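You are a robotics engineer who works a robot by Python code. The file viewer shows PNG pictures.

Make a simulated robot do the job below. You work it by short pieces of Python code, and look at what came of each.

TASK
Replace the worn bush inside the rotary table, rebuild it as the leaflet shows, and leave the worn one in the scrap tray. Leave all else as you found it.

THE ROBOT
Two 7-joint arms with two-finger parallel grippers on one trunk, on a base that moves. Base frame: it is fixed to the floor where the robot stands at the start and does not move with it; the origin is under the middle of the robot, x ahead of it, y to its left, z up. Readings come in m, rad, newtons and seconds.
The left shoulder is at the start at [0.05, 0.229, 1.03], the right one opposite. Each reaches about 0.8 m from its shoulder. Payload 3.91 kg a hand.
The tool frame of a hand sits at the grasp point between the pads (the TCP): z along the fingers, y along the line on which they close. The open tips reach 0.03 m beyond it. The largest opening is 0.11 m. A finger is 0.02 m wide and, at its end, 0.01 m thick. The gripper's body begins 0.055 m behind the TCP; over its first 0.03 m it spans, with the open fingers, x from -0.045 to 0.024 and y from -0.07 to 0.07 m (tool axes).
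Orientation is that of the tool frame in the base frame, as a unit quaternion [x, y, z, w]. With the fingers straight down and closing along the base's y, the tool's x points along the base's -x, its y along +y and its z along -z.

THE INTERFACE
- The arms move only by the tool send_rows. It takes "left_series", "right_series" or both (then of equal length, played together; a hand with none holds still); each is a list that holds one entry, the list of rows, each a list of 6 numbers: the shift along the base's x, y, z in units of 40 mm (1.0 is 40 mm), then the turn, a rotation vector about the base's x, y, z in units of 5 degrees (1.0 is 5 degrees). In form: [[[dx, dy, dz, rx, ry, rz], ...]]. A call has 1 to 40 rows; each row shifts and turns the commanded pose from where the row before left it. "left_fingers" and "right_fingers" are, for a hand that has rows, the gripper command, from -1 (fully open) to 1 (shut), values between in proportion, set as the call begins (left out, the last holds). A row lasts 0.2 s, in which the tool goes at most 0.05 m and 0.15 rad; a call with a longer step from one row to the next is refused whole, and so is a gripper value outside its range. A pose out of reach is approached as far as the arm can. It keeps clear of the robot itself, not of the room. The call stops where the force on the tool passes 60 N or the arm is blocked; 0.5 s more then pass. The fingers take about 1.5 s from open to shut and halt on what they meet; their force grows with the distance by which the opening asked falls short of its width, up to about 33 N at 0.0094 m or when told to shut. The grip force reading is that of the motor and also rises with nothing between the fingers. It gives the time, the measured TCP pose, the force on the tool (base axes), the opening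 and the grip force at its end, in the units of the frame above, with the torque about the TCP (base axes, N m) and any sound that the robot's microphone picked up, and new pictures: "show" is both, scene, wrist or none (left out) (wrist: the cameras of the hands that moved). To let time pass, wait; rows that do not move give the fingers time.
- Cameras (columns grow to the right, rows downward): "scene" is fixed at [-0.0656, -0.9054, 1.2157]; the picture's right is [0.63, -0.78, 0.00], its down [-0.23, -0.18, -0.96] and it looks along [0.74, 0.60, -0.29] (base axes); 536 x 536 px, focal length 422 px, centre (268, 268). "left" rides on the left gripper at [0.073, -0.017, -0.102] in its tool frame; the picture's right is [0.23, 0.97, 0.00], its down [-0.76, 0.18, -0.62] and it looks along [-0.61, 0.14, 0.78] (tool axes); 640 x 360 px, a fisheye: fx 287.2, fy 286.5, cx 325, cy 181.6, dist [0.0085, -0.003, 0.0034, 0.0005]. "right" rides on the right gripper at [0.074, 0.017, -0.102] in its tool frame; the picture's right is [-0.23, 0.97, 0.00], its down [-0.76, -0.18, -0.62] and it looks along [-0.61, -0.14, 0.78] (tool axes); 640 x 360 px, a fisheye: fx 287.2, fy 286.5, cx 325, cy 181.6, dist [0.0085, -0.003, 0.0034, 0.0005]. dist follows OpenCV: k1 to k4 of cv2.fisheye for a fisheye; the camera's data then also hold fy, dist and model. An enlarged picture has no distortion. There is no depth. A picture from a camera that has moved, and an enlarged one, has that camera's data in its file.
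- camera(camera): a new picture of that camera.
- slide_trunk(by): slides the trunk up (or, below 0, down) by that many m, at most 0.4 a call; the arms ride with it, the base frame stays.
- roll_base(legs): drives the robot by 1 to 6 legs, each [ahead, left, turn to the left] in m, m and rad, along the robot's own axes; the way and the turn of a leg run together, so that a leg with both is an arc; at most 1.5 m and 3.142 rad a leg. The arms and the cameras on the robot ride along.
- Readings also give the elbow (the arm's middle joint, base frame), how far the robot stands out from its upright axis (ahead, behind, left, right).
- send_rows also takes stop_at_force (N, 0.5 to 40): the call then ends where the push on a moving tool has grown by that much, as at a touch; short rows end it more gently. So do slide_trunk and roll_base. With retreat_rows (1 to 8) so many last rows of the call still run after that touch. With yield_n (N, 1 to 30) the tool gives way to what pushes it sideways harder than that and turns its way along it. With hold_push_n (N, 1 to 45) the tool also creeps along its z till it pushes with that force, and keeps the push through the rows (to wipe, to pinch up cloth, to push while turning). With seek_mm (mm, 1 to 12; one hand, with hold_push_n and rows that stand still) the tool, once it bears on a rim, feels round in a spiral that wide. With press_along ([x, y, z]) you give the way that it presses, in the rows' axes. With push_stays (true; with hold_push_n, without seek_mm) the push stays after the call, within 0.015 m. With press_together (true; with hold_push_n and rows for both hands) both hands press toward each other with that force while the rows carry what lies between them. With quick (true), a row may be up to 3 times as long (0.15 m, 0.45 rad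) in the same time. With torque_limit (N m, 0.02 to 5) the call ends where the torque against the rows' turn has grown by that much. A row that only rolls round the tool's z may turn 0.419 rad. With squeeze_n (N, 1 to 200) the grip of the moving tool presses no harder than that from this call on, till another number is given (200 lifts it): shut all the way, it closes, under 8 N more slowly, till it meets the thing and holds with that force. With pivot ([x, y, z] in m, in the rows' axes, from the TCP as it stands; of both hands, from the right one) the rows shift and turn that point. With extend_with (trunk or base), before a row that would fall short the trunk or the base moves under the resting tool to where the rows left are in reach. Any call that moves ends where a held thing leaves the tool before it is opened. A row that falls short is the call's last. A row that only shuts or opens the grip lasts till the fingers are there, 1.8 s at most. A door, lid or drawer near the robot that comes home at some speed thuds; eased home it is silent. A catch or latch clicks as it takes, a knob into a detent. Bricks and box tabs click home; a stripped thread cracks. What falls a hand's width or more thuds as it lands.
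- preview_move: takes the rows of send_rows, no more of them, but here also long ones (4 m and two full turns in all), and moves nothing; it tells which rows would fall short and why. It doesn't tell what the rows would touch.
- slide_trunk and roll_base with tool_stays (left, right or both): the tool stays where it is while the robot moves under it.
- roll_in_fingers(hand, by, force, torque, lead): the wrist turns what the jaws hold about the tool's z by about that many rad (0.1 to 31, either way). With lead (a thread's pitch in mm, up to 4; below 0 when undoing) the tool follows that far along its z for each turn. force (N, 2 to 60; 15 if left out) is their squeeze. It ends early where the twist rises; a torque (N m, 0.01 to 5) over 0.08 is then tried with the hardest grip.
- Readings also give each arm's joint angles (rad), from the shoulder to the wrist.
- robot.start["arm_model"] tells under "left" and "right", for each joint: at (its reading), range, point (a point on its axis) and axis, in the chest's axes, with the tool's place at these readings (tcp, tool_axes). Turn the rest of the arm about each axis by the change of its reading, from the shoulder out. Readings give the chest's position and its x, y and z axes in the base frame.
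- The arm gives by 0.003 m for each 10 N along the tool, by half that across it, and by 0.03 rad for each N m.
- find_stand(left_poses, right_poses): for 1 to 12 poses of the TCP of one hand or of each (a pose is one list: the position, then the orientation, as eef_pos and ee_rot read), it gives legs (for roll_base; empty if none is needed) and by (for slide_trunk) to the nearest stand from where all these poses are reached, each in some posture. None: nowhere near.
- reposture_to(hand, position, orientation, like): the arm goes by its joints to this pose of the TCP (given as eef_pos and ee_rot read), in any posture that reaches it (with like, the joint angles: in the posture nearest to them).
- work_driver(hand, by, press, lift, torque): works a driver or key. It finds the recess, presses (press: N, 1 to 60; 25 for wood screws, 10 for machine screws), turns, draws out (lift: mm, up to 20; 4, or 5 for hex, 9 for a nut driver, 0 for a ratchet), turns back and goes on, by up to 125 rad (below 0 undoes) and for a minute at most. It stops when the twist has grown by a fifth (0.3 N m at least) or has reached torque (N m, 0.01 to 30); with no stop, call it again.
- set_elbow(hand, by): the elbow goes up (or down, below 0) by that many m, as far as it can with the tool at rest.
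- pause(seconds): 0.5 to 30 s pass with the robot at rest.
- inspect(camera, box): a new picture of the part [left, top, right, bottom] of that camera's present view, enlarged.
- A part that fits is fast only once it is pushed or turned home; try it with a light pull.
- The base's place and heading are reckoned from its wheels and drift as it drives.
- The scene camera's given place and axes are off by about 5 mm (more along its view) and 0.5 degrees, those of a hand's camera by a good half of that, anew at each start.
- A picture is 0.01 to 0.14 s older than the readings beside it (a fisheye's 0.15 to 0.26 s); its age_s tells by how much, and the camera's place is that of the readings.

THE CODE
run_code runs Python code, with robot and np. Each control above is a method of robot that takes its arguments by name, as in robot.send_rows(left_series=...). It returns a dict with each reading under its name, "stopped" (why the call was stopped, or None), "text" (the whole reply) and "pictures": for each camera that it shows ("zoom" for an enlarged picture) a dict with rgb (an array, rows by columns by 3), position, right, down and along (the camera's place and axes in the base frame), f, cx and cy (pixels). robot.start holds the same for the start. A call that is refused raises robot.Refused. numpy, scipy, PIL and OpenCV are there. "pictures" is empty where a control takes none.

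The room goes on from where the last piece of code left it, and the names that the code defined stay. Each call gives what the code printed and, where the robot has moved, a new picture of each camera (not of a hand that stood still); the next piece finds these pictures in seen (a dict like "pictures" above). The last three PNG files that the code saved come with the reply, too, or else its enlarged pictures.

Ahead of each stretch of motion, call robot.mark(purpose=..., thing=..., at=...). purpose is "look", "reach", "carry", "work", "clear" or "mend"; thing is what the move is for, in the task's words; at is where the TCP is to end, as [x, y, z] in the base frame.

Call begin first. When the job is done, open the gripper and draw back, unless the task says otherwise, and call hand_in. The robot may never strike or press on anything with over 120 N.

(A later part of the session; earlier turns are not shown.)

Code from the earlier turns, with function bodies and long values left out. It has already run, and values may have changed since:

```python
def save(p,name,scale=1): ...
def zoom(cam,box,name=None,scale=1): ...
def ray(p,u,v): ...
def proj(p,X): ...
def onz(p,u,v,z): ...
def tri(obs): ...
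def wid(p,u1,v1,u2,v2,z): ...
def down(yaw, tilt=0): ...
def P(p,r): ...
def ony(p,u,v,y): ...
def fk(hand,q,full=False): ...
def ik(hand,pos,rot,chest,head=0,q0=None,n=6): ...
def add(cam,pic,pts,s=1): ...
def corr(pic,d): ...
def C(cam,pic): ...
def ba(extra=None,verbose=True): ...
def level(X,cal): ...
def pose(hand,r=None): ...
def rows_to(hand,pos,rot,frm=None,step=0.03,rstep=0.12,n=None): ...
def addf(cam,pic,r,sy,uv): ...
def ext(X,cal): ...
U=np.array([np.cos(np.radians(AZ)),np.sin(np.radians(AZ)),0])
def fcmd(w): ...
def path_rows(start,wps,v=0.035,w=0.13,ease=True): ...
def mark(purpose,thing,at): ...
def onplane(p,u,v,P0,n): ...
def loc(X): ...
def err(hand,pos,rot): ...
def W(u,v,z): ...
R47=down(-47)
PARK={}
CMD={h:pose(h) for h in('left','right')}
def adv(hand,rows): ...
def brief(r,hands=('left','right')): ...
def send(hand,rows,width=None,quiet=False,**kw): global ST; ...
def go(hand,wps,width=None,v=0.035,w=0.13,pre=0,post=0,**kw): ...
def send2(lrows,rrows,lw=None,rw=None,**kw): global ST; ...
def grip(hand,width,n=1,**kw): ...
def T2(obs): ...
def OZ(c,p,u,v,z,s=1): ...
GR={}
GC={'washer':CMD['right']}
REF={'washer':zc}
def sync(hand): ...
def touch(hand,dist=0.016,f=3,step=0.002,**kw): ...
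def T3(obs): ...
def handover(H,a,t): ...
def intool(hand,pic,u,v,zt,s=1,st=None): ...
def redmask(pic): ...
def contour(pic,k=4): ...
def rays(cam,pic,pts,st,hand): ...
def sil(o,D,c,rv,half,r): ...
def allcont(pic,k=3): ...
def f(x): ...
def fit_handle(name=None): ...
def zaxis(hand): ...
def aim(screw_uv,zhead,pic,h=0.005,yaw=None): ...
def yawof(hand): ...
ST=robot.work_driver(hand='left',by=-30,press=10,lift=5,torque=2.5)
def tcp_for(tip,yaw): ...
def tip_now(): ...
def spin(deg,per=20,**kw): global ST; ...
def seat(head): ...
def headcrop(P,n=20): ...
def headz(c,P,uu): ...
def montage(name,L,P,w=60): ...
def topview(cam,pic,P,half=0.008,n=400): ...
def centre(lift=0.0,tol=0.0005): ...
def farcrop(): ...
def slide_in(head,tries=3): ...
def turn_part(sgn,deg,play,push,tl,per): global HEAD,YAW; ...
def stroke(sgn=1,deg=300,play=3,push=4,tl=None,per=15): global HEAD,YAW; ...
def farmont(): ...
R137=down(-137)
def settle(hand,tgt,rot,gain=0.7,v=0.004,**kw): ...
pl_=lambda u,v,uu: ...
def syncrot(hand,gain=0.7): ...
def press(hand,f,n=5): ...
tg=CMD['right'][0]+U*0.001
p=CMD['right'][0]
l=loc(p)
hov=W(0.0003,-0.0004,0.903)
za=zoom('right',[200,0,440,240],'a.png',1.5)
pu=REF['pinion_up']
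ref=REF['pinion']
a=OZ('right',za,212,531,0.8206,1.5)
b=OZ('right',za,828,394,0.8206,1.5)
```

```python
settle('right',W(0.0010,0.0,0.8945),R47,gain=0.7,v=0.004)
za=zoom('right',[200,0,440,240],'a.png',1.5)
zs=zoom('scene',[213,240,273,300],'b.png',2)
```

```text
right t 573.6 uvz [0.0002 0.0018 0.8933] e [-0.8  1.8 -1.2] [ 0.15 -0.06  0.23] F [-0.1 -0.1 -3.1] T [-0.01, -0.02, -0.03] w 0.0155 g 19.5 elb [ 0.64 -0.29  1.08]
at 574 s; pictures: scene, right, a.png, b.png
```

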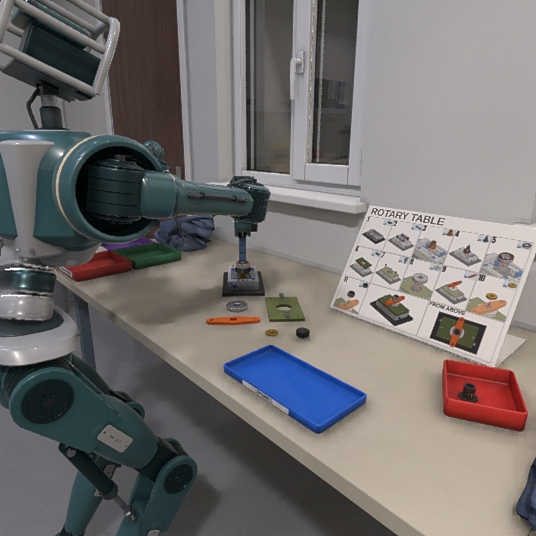

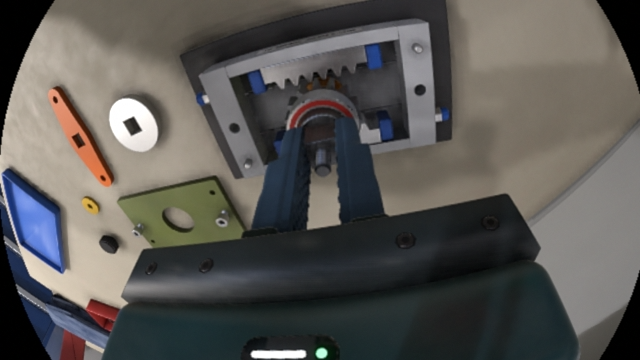

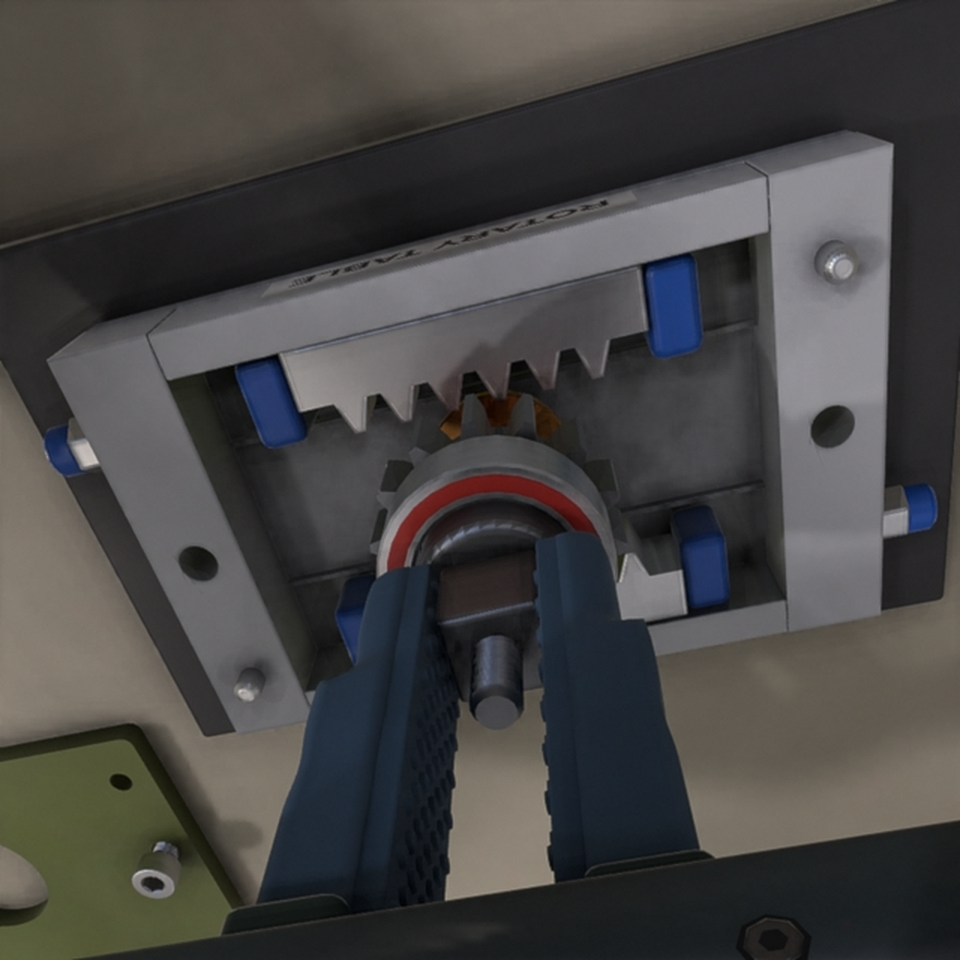

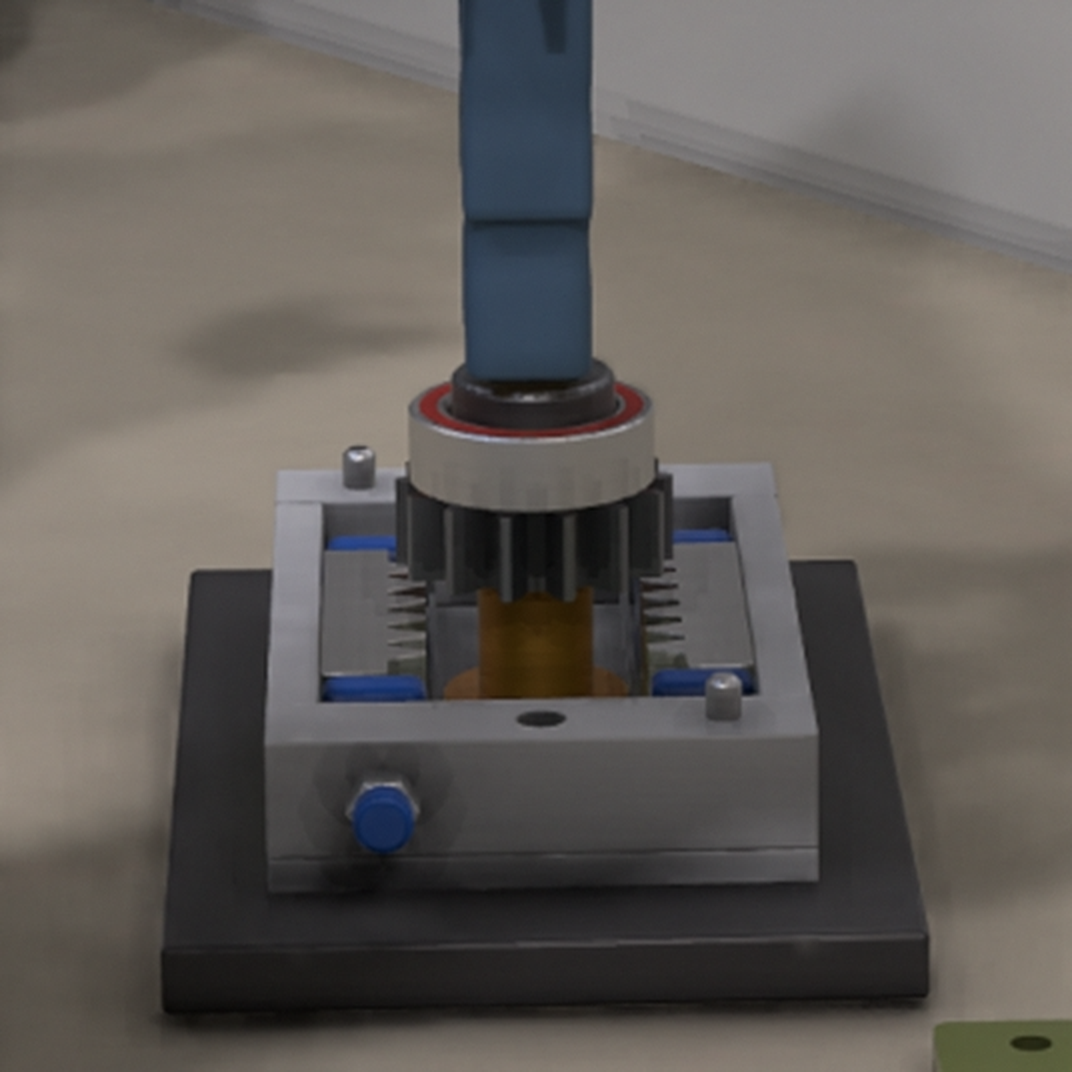

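```python
a=OZ('right',za,198,563,0.8206,1.5); b=OZ('right',za,832,426,0.8206,1.5); print('now',a,b,(a+b)/2)
print('stud now',OZ('right',za,496,712,0.8705+0.8933-0.8696+0.0004,1.5))
print('gear teeth now',OZ('right',za,470,396,0.8933-0.0665,1.5),OZ('right',za,528,396,0.8933-0.0665,1.5))
print('rack tooth now',OZ('right',za,498,397,0.8186,1.5))
mark('carry','pinion',W(0.0003,0.0005,0.8692))
touch('right',0.028,4)
za=zoom('right',[200,0,440,240],'a.png',1.5)
zs=zoom('scene',[213,240,273,300],'b.png',2)
```

```text
now [-0.0637  0.0012  0.8206] [0.0657 0.0008 0.8206] [0.001  0.001  0.8206]
stud now [0.0009 0.0021 0.8946]
gear teeth now [0.0007 0.0235 0.8268] [0.0109 0.0212 0.8268]
rack tooth now [0.005  0.0197 0.8186]
right t 576.9 uvz [0.     0.0012 0.8701] e [-1.   1.2  0. ] [ 0.15 -0.06  0.23] F [ 0.1  1.1 -1.9] T [0.01, -0.01, 0.05] w 0.0155 g 19.9 elb [ 0.64 -0.29  1.07]
  >> ["stopped in row 14 (right hand): the force on the tool changed by as much as was asked; the commanded pose now lies on the row's line, as far along as the tool got"]
at 577 s; pictures: scene, right, a.png, b.png
```

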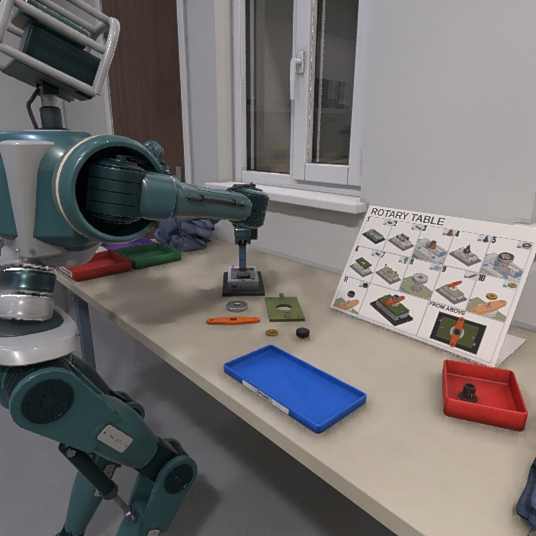

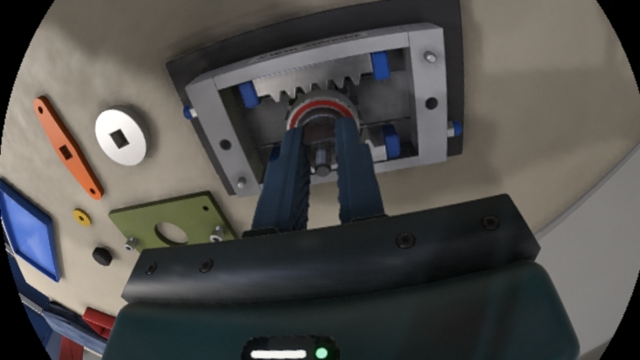

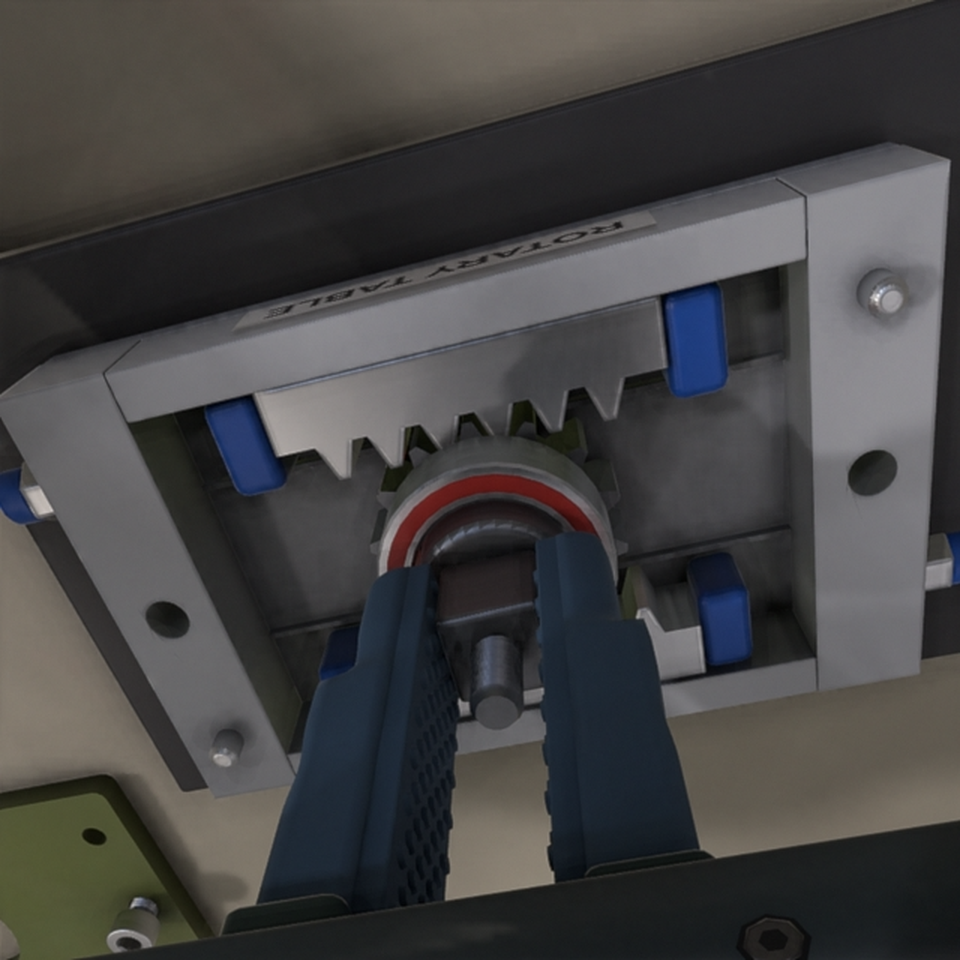

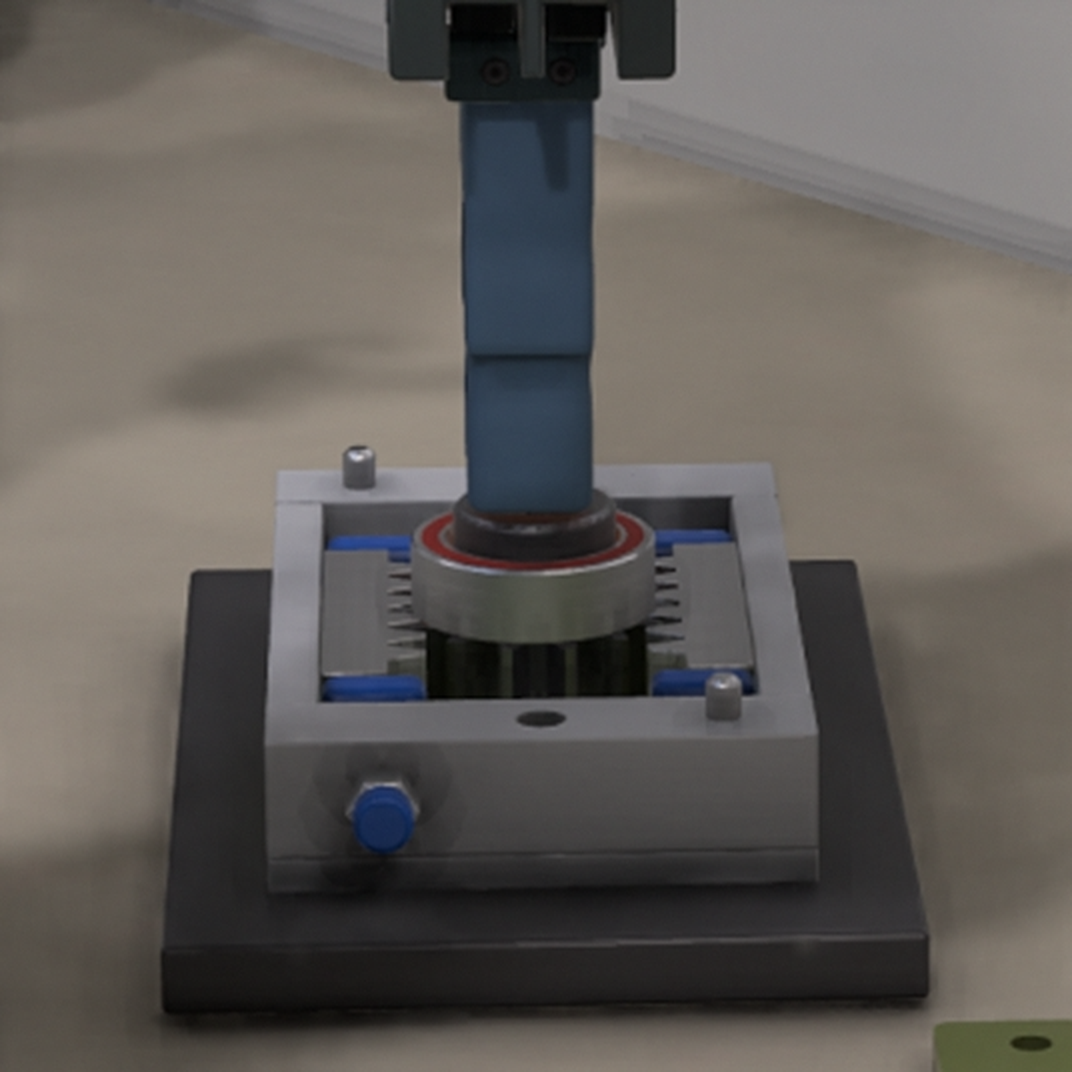

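```python
mark('work','pinion',pose('right')[0])
press('right',8,n=3)
zs=zoom('scene',[213,240,273,300],'b.png',2)
print(PARK['lid'][0],loc(PARK['lid'][0]),loc(GR['lid'][0]),loc(GC['lid'][0]))
for k in ['lid','lid_up','lid_park']:
    v=REF[k]; print(k,type(v),len(v))
```

```text
right t 577.6 uvz [0.     0.0012 0.8701] e [-1.   1.2  0. ] [ 0.15 -0.06  0.23] F [-1.7  0.5  6.7] T [-0.06, 0.05, -0.02] w 0.0155 g 20.3 elb [ 0.64 -0.29  1.07]
[ 0.7758 -0.2917  0.8113] [-0.2    -0.1045  0.8113] [-0.0009  0.0005  0.8518] [0.0005 0.0008 0.8525]
lid <class 'dict'> 9
lid_up <class 'tuple'> 3
lid_park <class 'dict'> 9
at 578 s; pictures: scene, b.png
```

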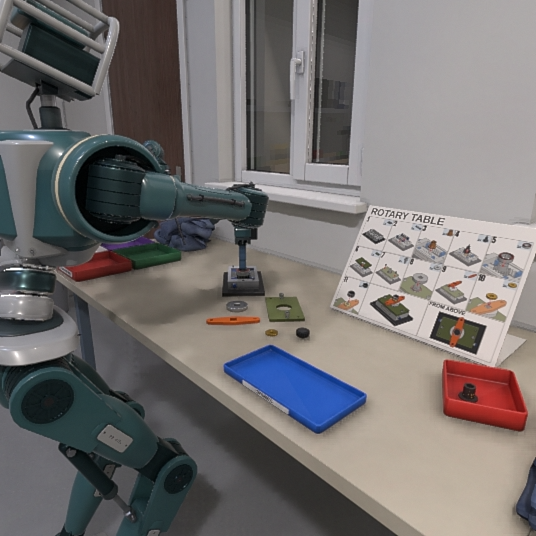

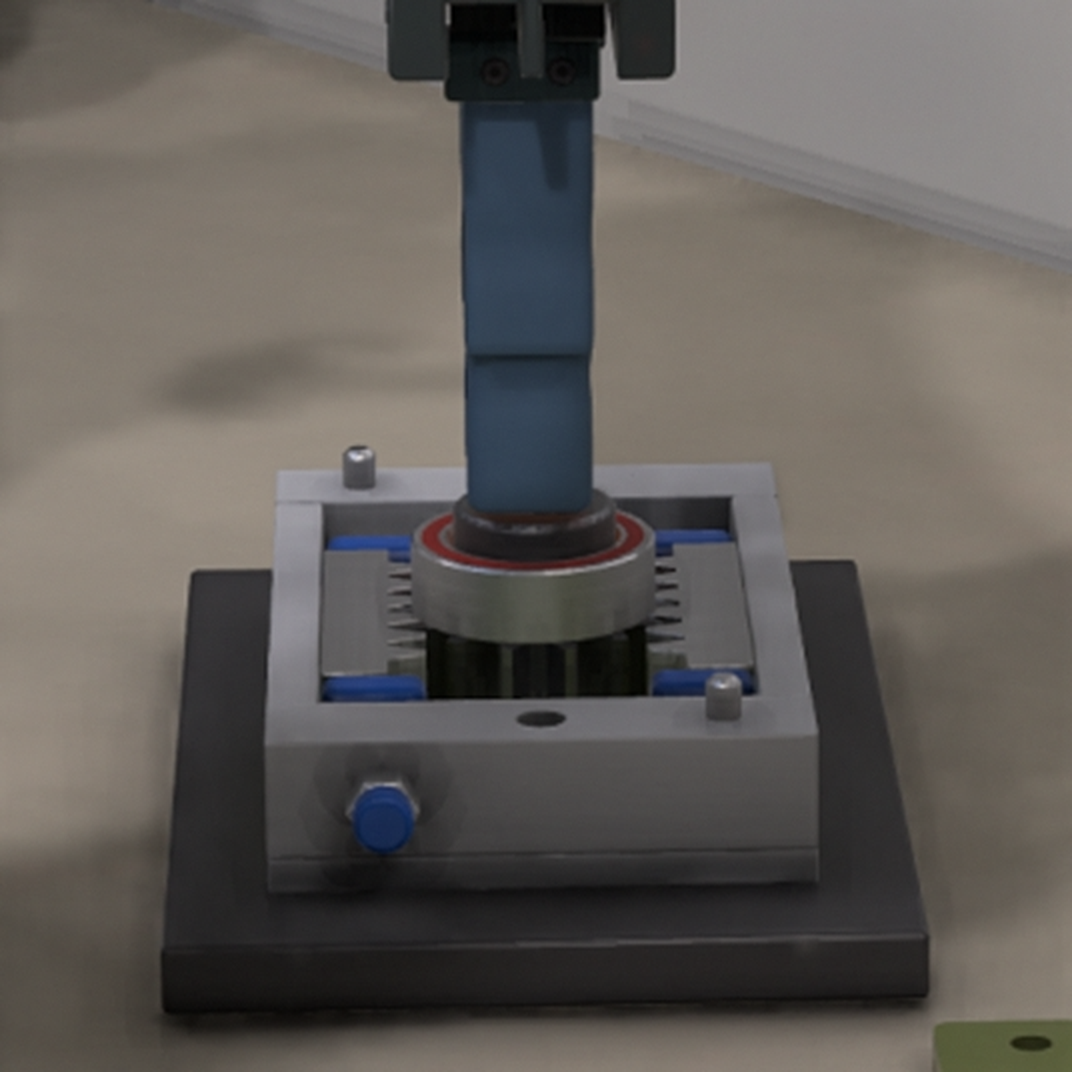

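```python
p=CMD['right'][0]; l=loc(p)
mark('clear','pinion',W(l[0],l[1],0.912))
go('right',[(W(l[0],l[1],0.912),R47)],width=0.104,v=0.022,pre=2,squeeze_n=200)
e=pose('right')[0]-CMD['right'][0]; CMD['right']=(CMD['right'][0]+np.array([0,0,e[2]]),CMD['right'][1])
mark('reach','lid',PARK['lid'][0])
go('right',[(W(-0.03,-0.016,0.918),down(-60)),(W(-0.165,-0.088,0.885),down(-127)),(W(-0.1995,-0.1043,0.850),R137),(W(-0.1995,-0.1043,0.828),R137)],v=0.03,w=0.14)
za=zoom('right',[140,0,500,300],'a.png',1.5)
save(REF['lid_park'],'b.png',1.5)
print(REF['lid_park']['f'],REF['lid_park']['rgb'].shape,za['f'],za['rgb'].shape)
```

```text
right t 581.1 uvz [-0.0001  0.0005  0.9068] e [-1.1  0.5 -5.2] [0.11 0.05 0.08] F [-0.2 -0.2 -0.5] T [0.0, 0.02, -0.02] w 0.1042 g 0.1 elb [ 0.64 -0.29  1.09]
right t 584.5 uvz [-0.1998 -0.1026  0.8278] e [-0.3  1.7 -0.2] [-0.15 -0.06  0.07] F [-0.1 -0.9 -0.2] T [0.01, 0.02, 0.02] w 0.1042 g 0.0 elb [ 0.54 -0.48  1.04]
559.8 (640, 640, 3) 371.9 (640, 640, 3)
at 584 s; pictures: scene, right, a.png, b.png
```

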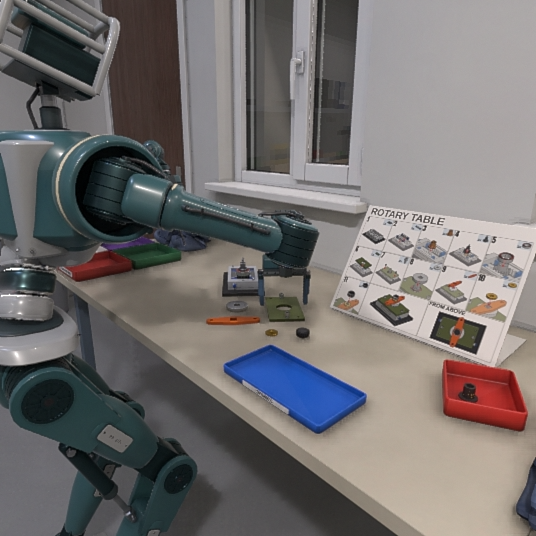

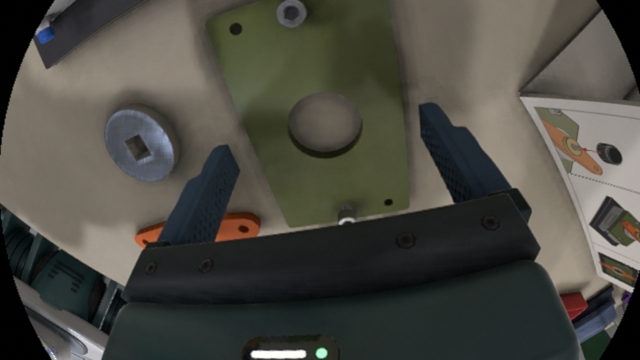

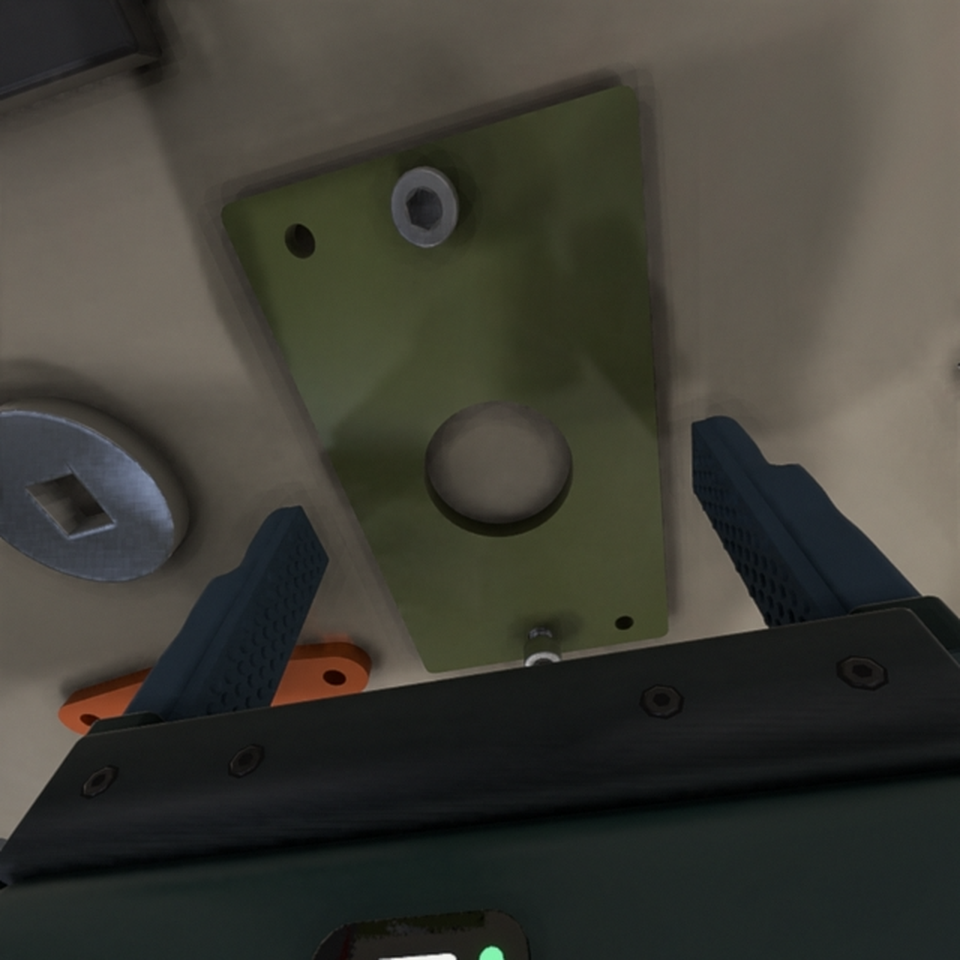

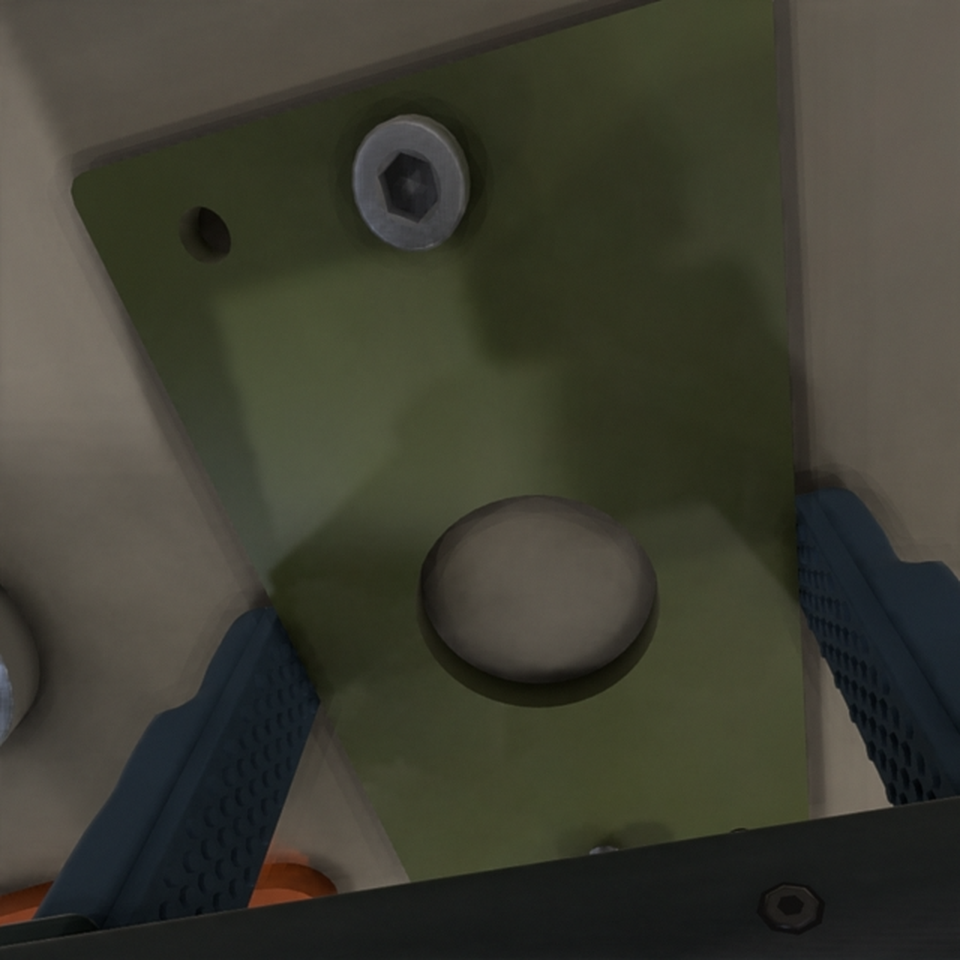

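```python
zl=0.788
d1=OZ('right',za,300,241,zl,1.5); d2=OZ('right',za,624,623,zl,1.5); print('now dowel holes',d1,d2,(d1+d2)/2,np.degrees(np.arctan2(*(d1-d2)[[1,0]])),np.degrees(np.arctan2(0.0297,0.0654)))
print('hole l/r',OZ('right',za,425,470,zl,1.5),OZ('right',za,573,467,zl,1.5),'t/b',OZ('right',za,495,401,zl,1.5),OZ('right',za,500,535,zl,1.5))
rp=REF['lid_park']
print('ref dowel hole',OZ('right',rp,206,234,zl,1.5),'l/r',OZ('right',rp,418,596,zl,1.5),OZ('right',rp,658,596,zl,1.5),'t/b',OZ('right',rp,535,495,zl,1.5),OZ('right',rp,541,707,zl,1.5))
```

```text
now dowel holes [-0.1346 -0.0728  0.788 ] [-0.2645 -0.1315  0.788 ] [-0.1996 -0.1022  0.788 ] 24.317547668886604 24.42414981075489
hole l/r [-0.1935 -0.0826  0.788 ] [-0.202 -0.123  0.788] t/b [-0.1788 -0.1062  0.788 ] [-0.2194 -0.0981  0.788 ]
ref dowel hole [-0.1363 -0.0738  0.788 ] l/r [-0.1939 -0.0839  0.788 ] [-0.203  -0.1239  0.788 ] t/b [-0.1807 -0.1076  0.788 ] [-0.2219 -0.0991  0.788 ]
at 584 s; pictures: none, as the robot has not moved
```

```python
tg=W(-0.1992,-0.1032,0.8122)
mark('reach','lid',tg)
settle('right',tg,R137,gain=0.6,v=0.005)
print(loc(pose('right')[0]))
zb=zoom('right',[200,0,440,240],'a.png',1.5)
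```

```text
right t 586.0 uvz [-0.2002 -0.1041  0.8122] e [-1.  -0.9  0. ] [-0.26 -0.02  0.07] F [0.6 0.1 0.2] T [-0.01, 0.01, 0.0] w 0.1042 g 0.1 elb [ 0.54 -0.48  1.03]
[-0.2002 -0.1041  0.8122]
at 586 s; pictures: scene, right, a.png
```

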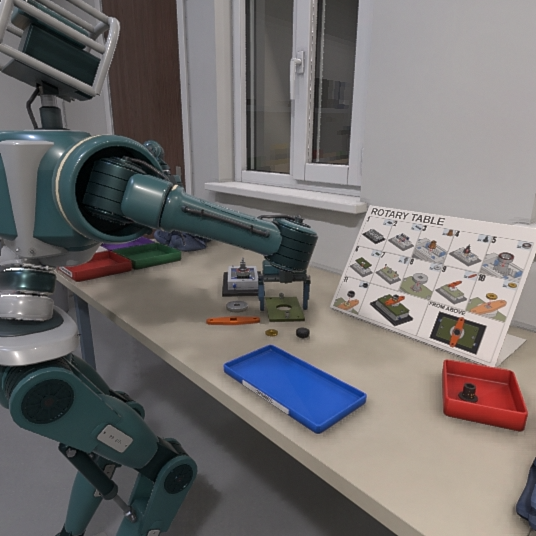

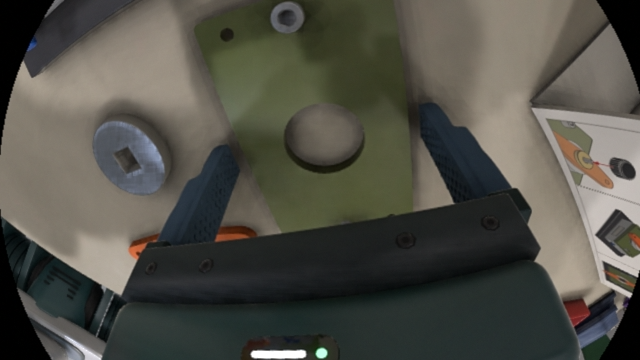

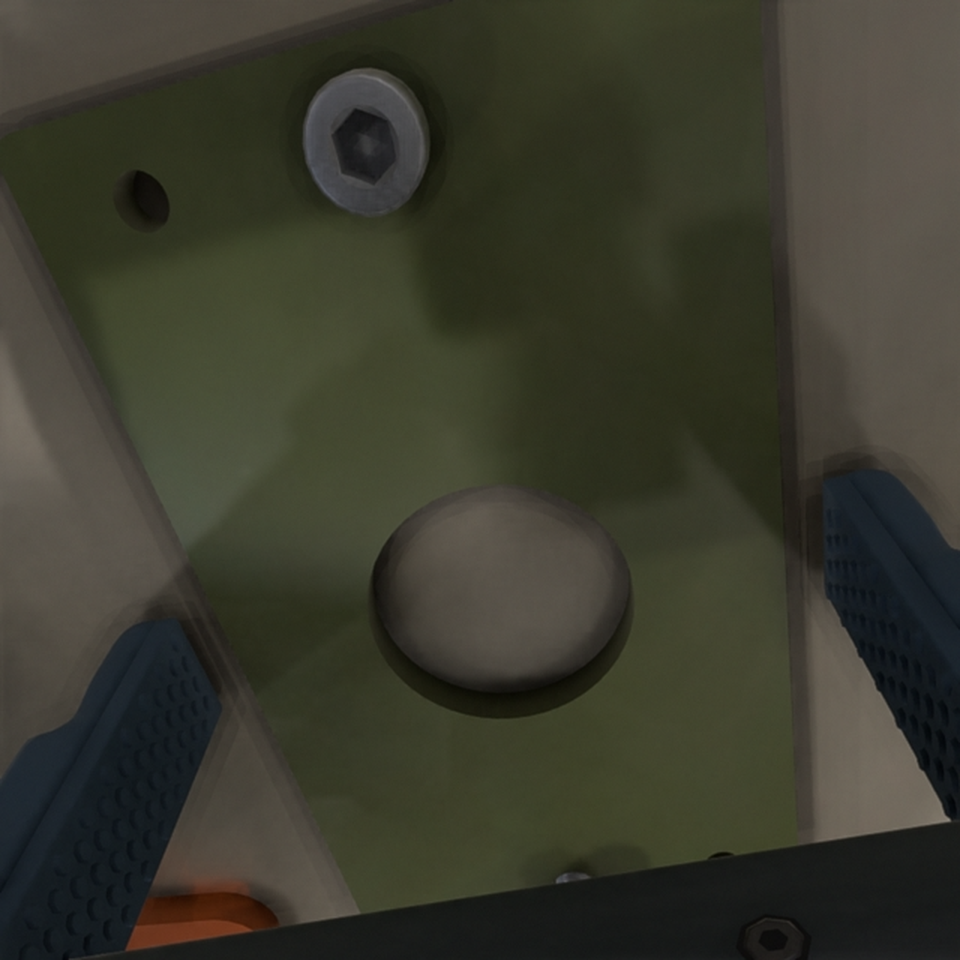

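```python
grip('right',0.0,n=4,squeeze_n=25)
assert 0.086<ST['right_width']<0.092
l=loc(CMD['right'][0])
mark('carry','lid',W(0.0,0.0008,0.8522))
go('right',[(W(l[0],l[1],0.835),R137),(W(-0.185,-0.097,0.885),R137),(W(-0.12,-0.06,0.922),R137),(W(-0.02,-0.008,0.928),R137),(W(0.0,0.0008,0.918),R137),(W(0.0,0.0008,0.880),R137)],v=0.022)
za=zoom('right',[200,0,440,240],'a.png',1.5)
zs=zoom('scene',[213,240,273,300],'b.png',2)
```

```text
right t 587.6 uvz [-0.2001 -0.1039  0.8121] e [-0.9 -0.7 -0.1] [-0.26 -0.02  0.07] F [-0.8 -0.4  0. ] T [0.02, -0.15, 0.01] w 0.0895 g 21.9 elb [ 0.54 -0.48  1.03]
right t 591.6 uvz [-0.0005  0.0003  0.8796] e [-0.5 -0.5 -0.4] [-0.26 -0.02  0.07] F [-0.1 -0.  -2.2] T [-0.01, 0.01, -0.02] w 0.0895 g 23.1 elb [ 0.64 -0.29  1.07]
at 592 s; pictures: scene, right, a.png, b.png
```

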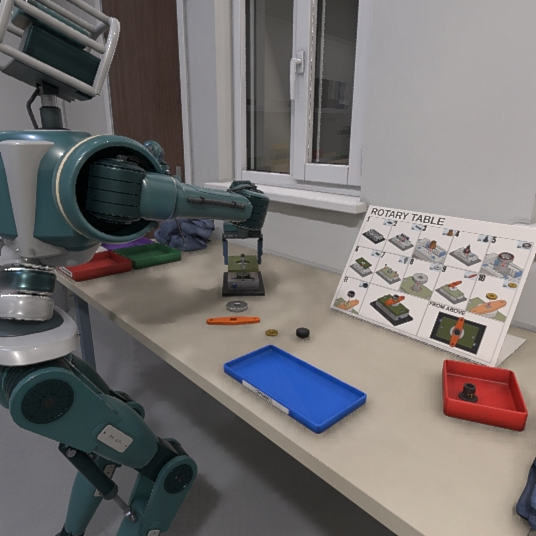

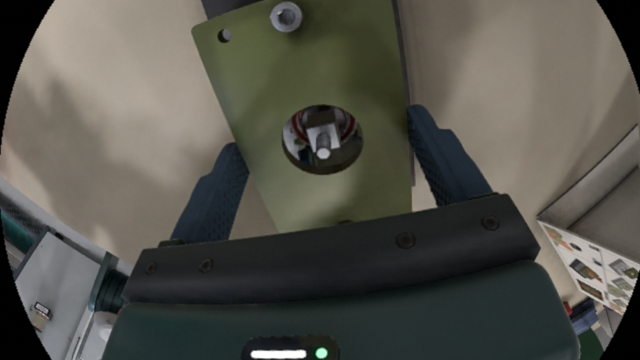

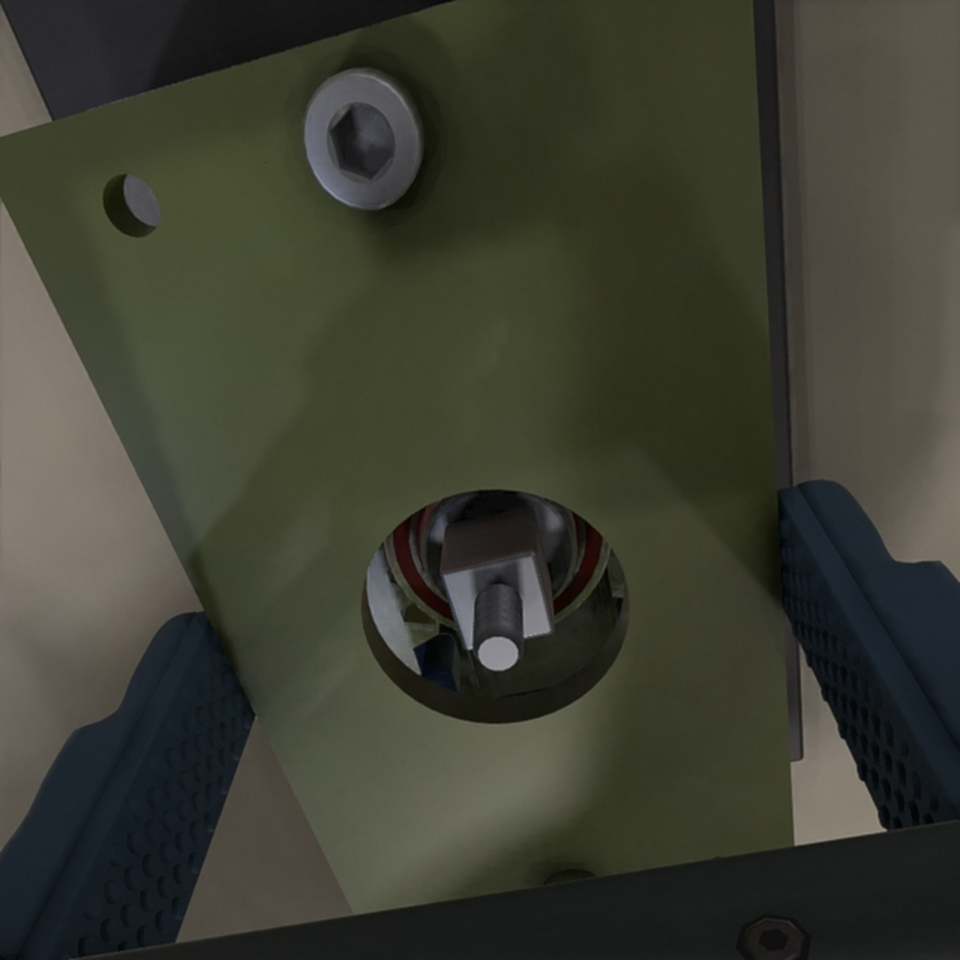

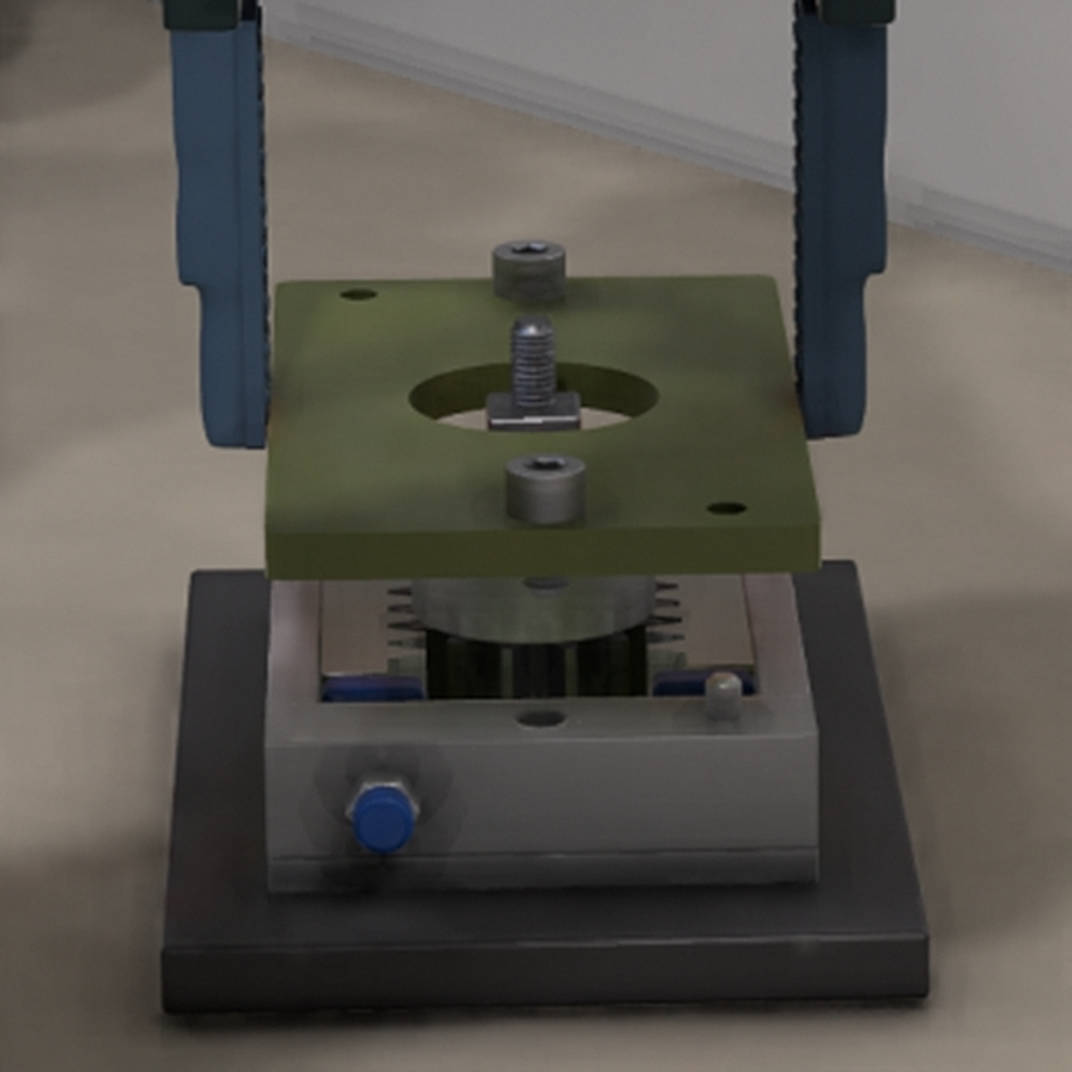

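```python
zl=0.8796-0.0241
pts=[(495,488),(497,723),(361,606),(629,604)]
def circ_fit(P):
    A=np.c_[2*P[:,0],2*P[:,1],np.ones(len(P))]; s=np.linalg.lstsq(A,(P[:,:2]**2).sum(1),rcond=None)[0]; return s[:2].round(4),np.sqrt(s[2]+s[0]**2+s[1]**2).round(4)
P_=np.array([OZ('right',za,u,v,zl,1.5) for u,v in pts]); print(circ_fit(P_))
print('dowel hole',OZ('right',za,132,205,zl,1.5))
print('stud top',OZ('right',za,498,653,0.8705,1.5))
sq=np.array([OZ('right',za,u,v,0.854,1.5) for u,v in [(443,573),(534,552),(551,633),(468,648)]]); print(sq,sq.mean(0))
lu=REF['lid_up']; print(loc(lu[2][0]),lu[0]['rgb'].shape,lu[0]['f'],lu[1]['f'])
save(lu[0],'a.png',1.5); save(lu[1],'b.png',1.5)
```

```text
(array([0.0001, 0.0024]), np.float64(0.0211))
dowel hole [0.065  0.0318 0.8555]
stud top [0.0027 0.0013 0.8705]
[[ 0.0085  0.0087  0.854 ]
 [ 0.0088 -0.0057  0.854 ]
 [-0.0058 -0.0055  0.854 ]
 [-0.0055  0.0083  0.854 ]] [0.0015 0.0014 0.854 ]
[0.0002 0.0011 0.8664] (536, 536, 3) 3765.3 559.8
at 592 s; pictures: a.png, b.png
```

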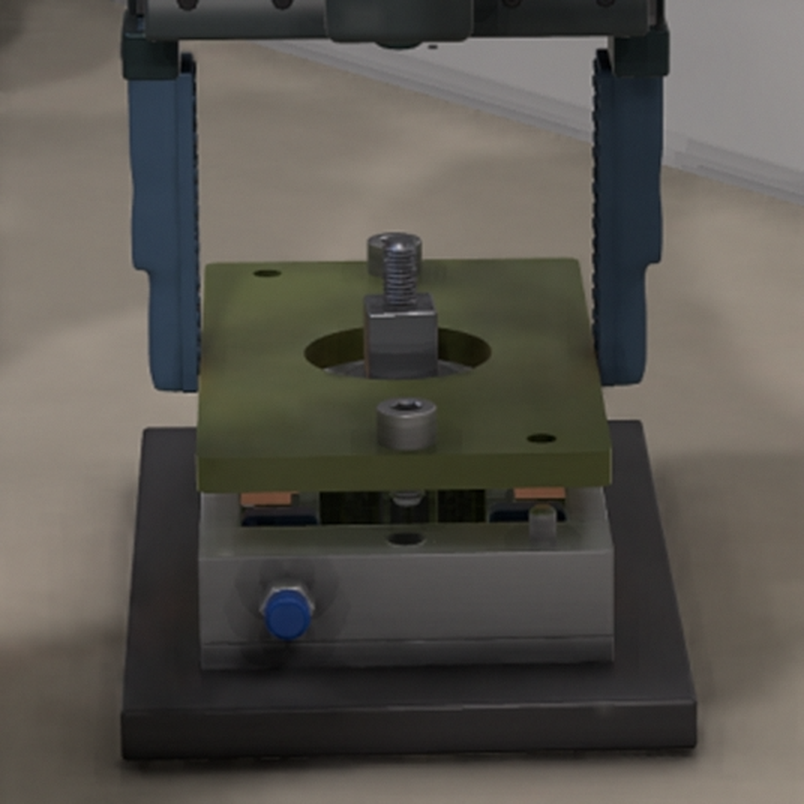

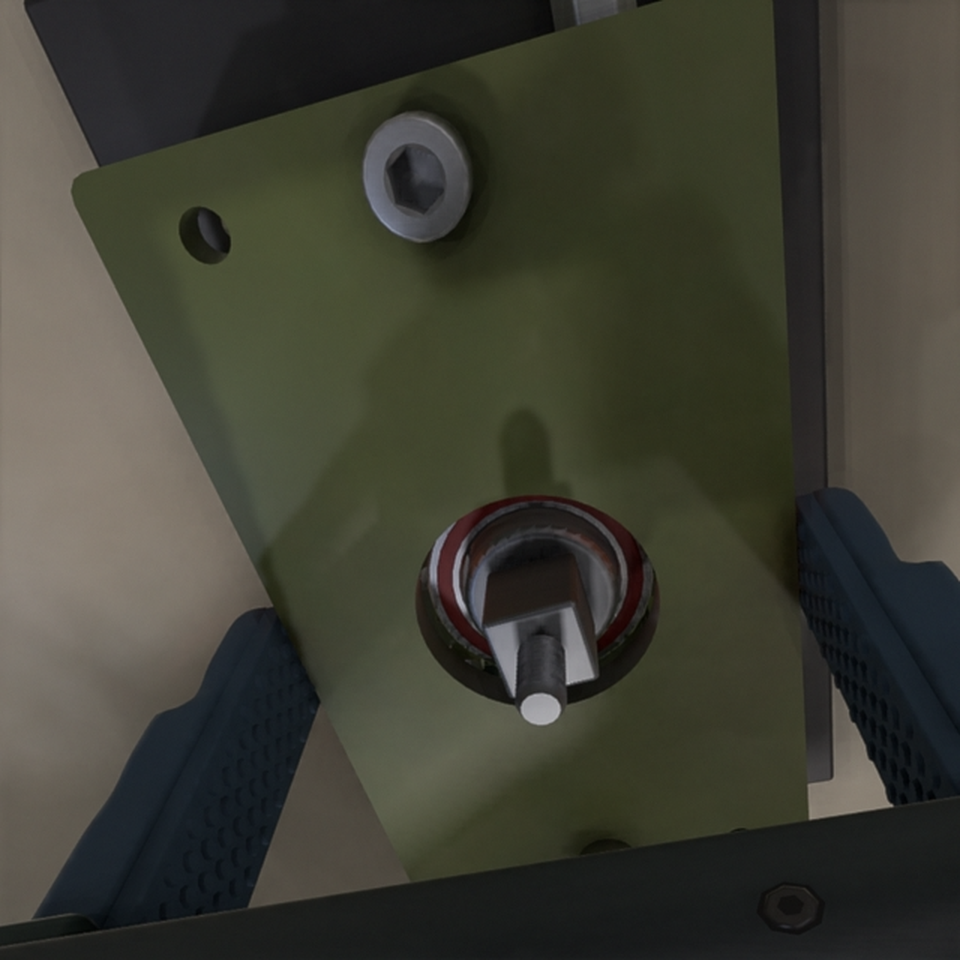

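```python
settle('right',W(0.0005,0.0003,0.8665),R137,gain=0.6,v=0.004)
za=zoom('right',[200,0,440,240],'a.png',1.5)
zs=zoom('scene',[213,240,273,300],'b.png',2)
```

```text
right t 593.1 uvz [0.0008 0.0005 0.8679] e [0.3 0.2 1.4] [-0.26 -0.02  0.07] F [ 0.1  0.7 -2.4] T [0.02, -0.01, 0.03] w 0.0895 g 21.9 elb [ 0.63 -0.29  1.07]
at 593 s; pictures: scene, right, a.png, b.png
```

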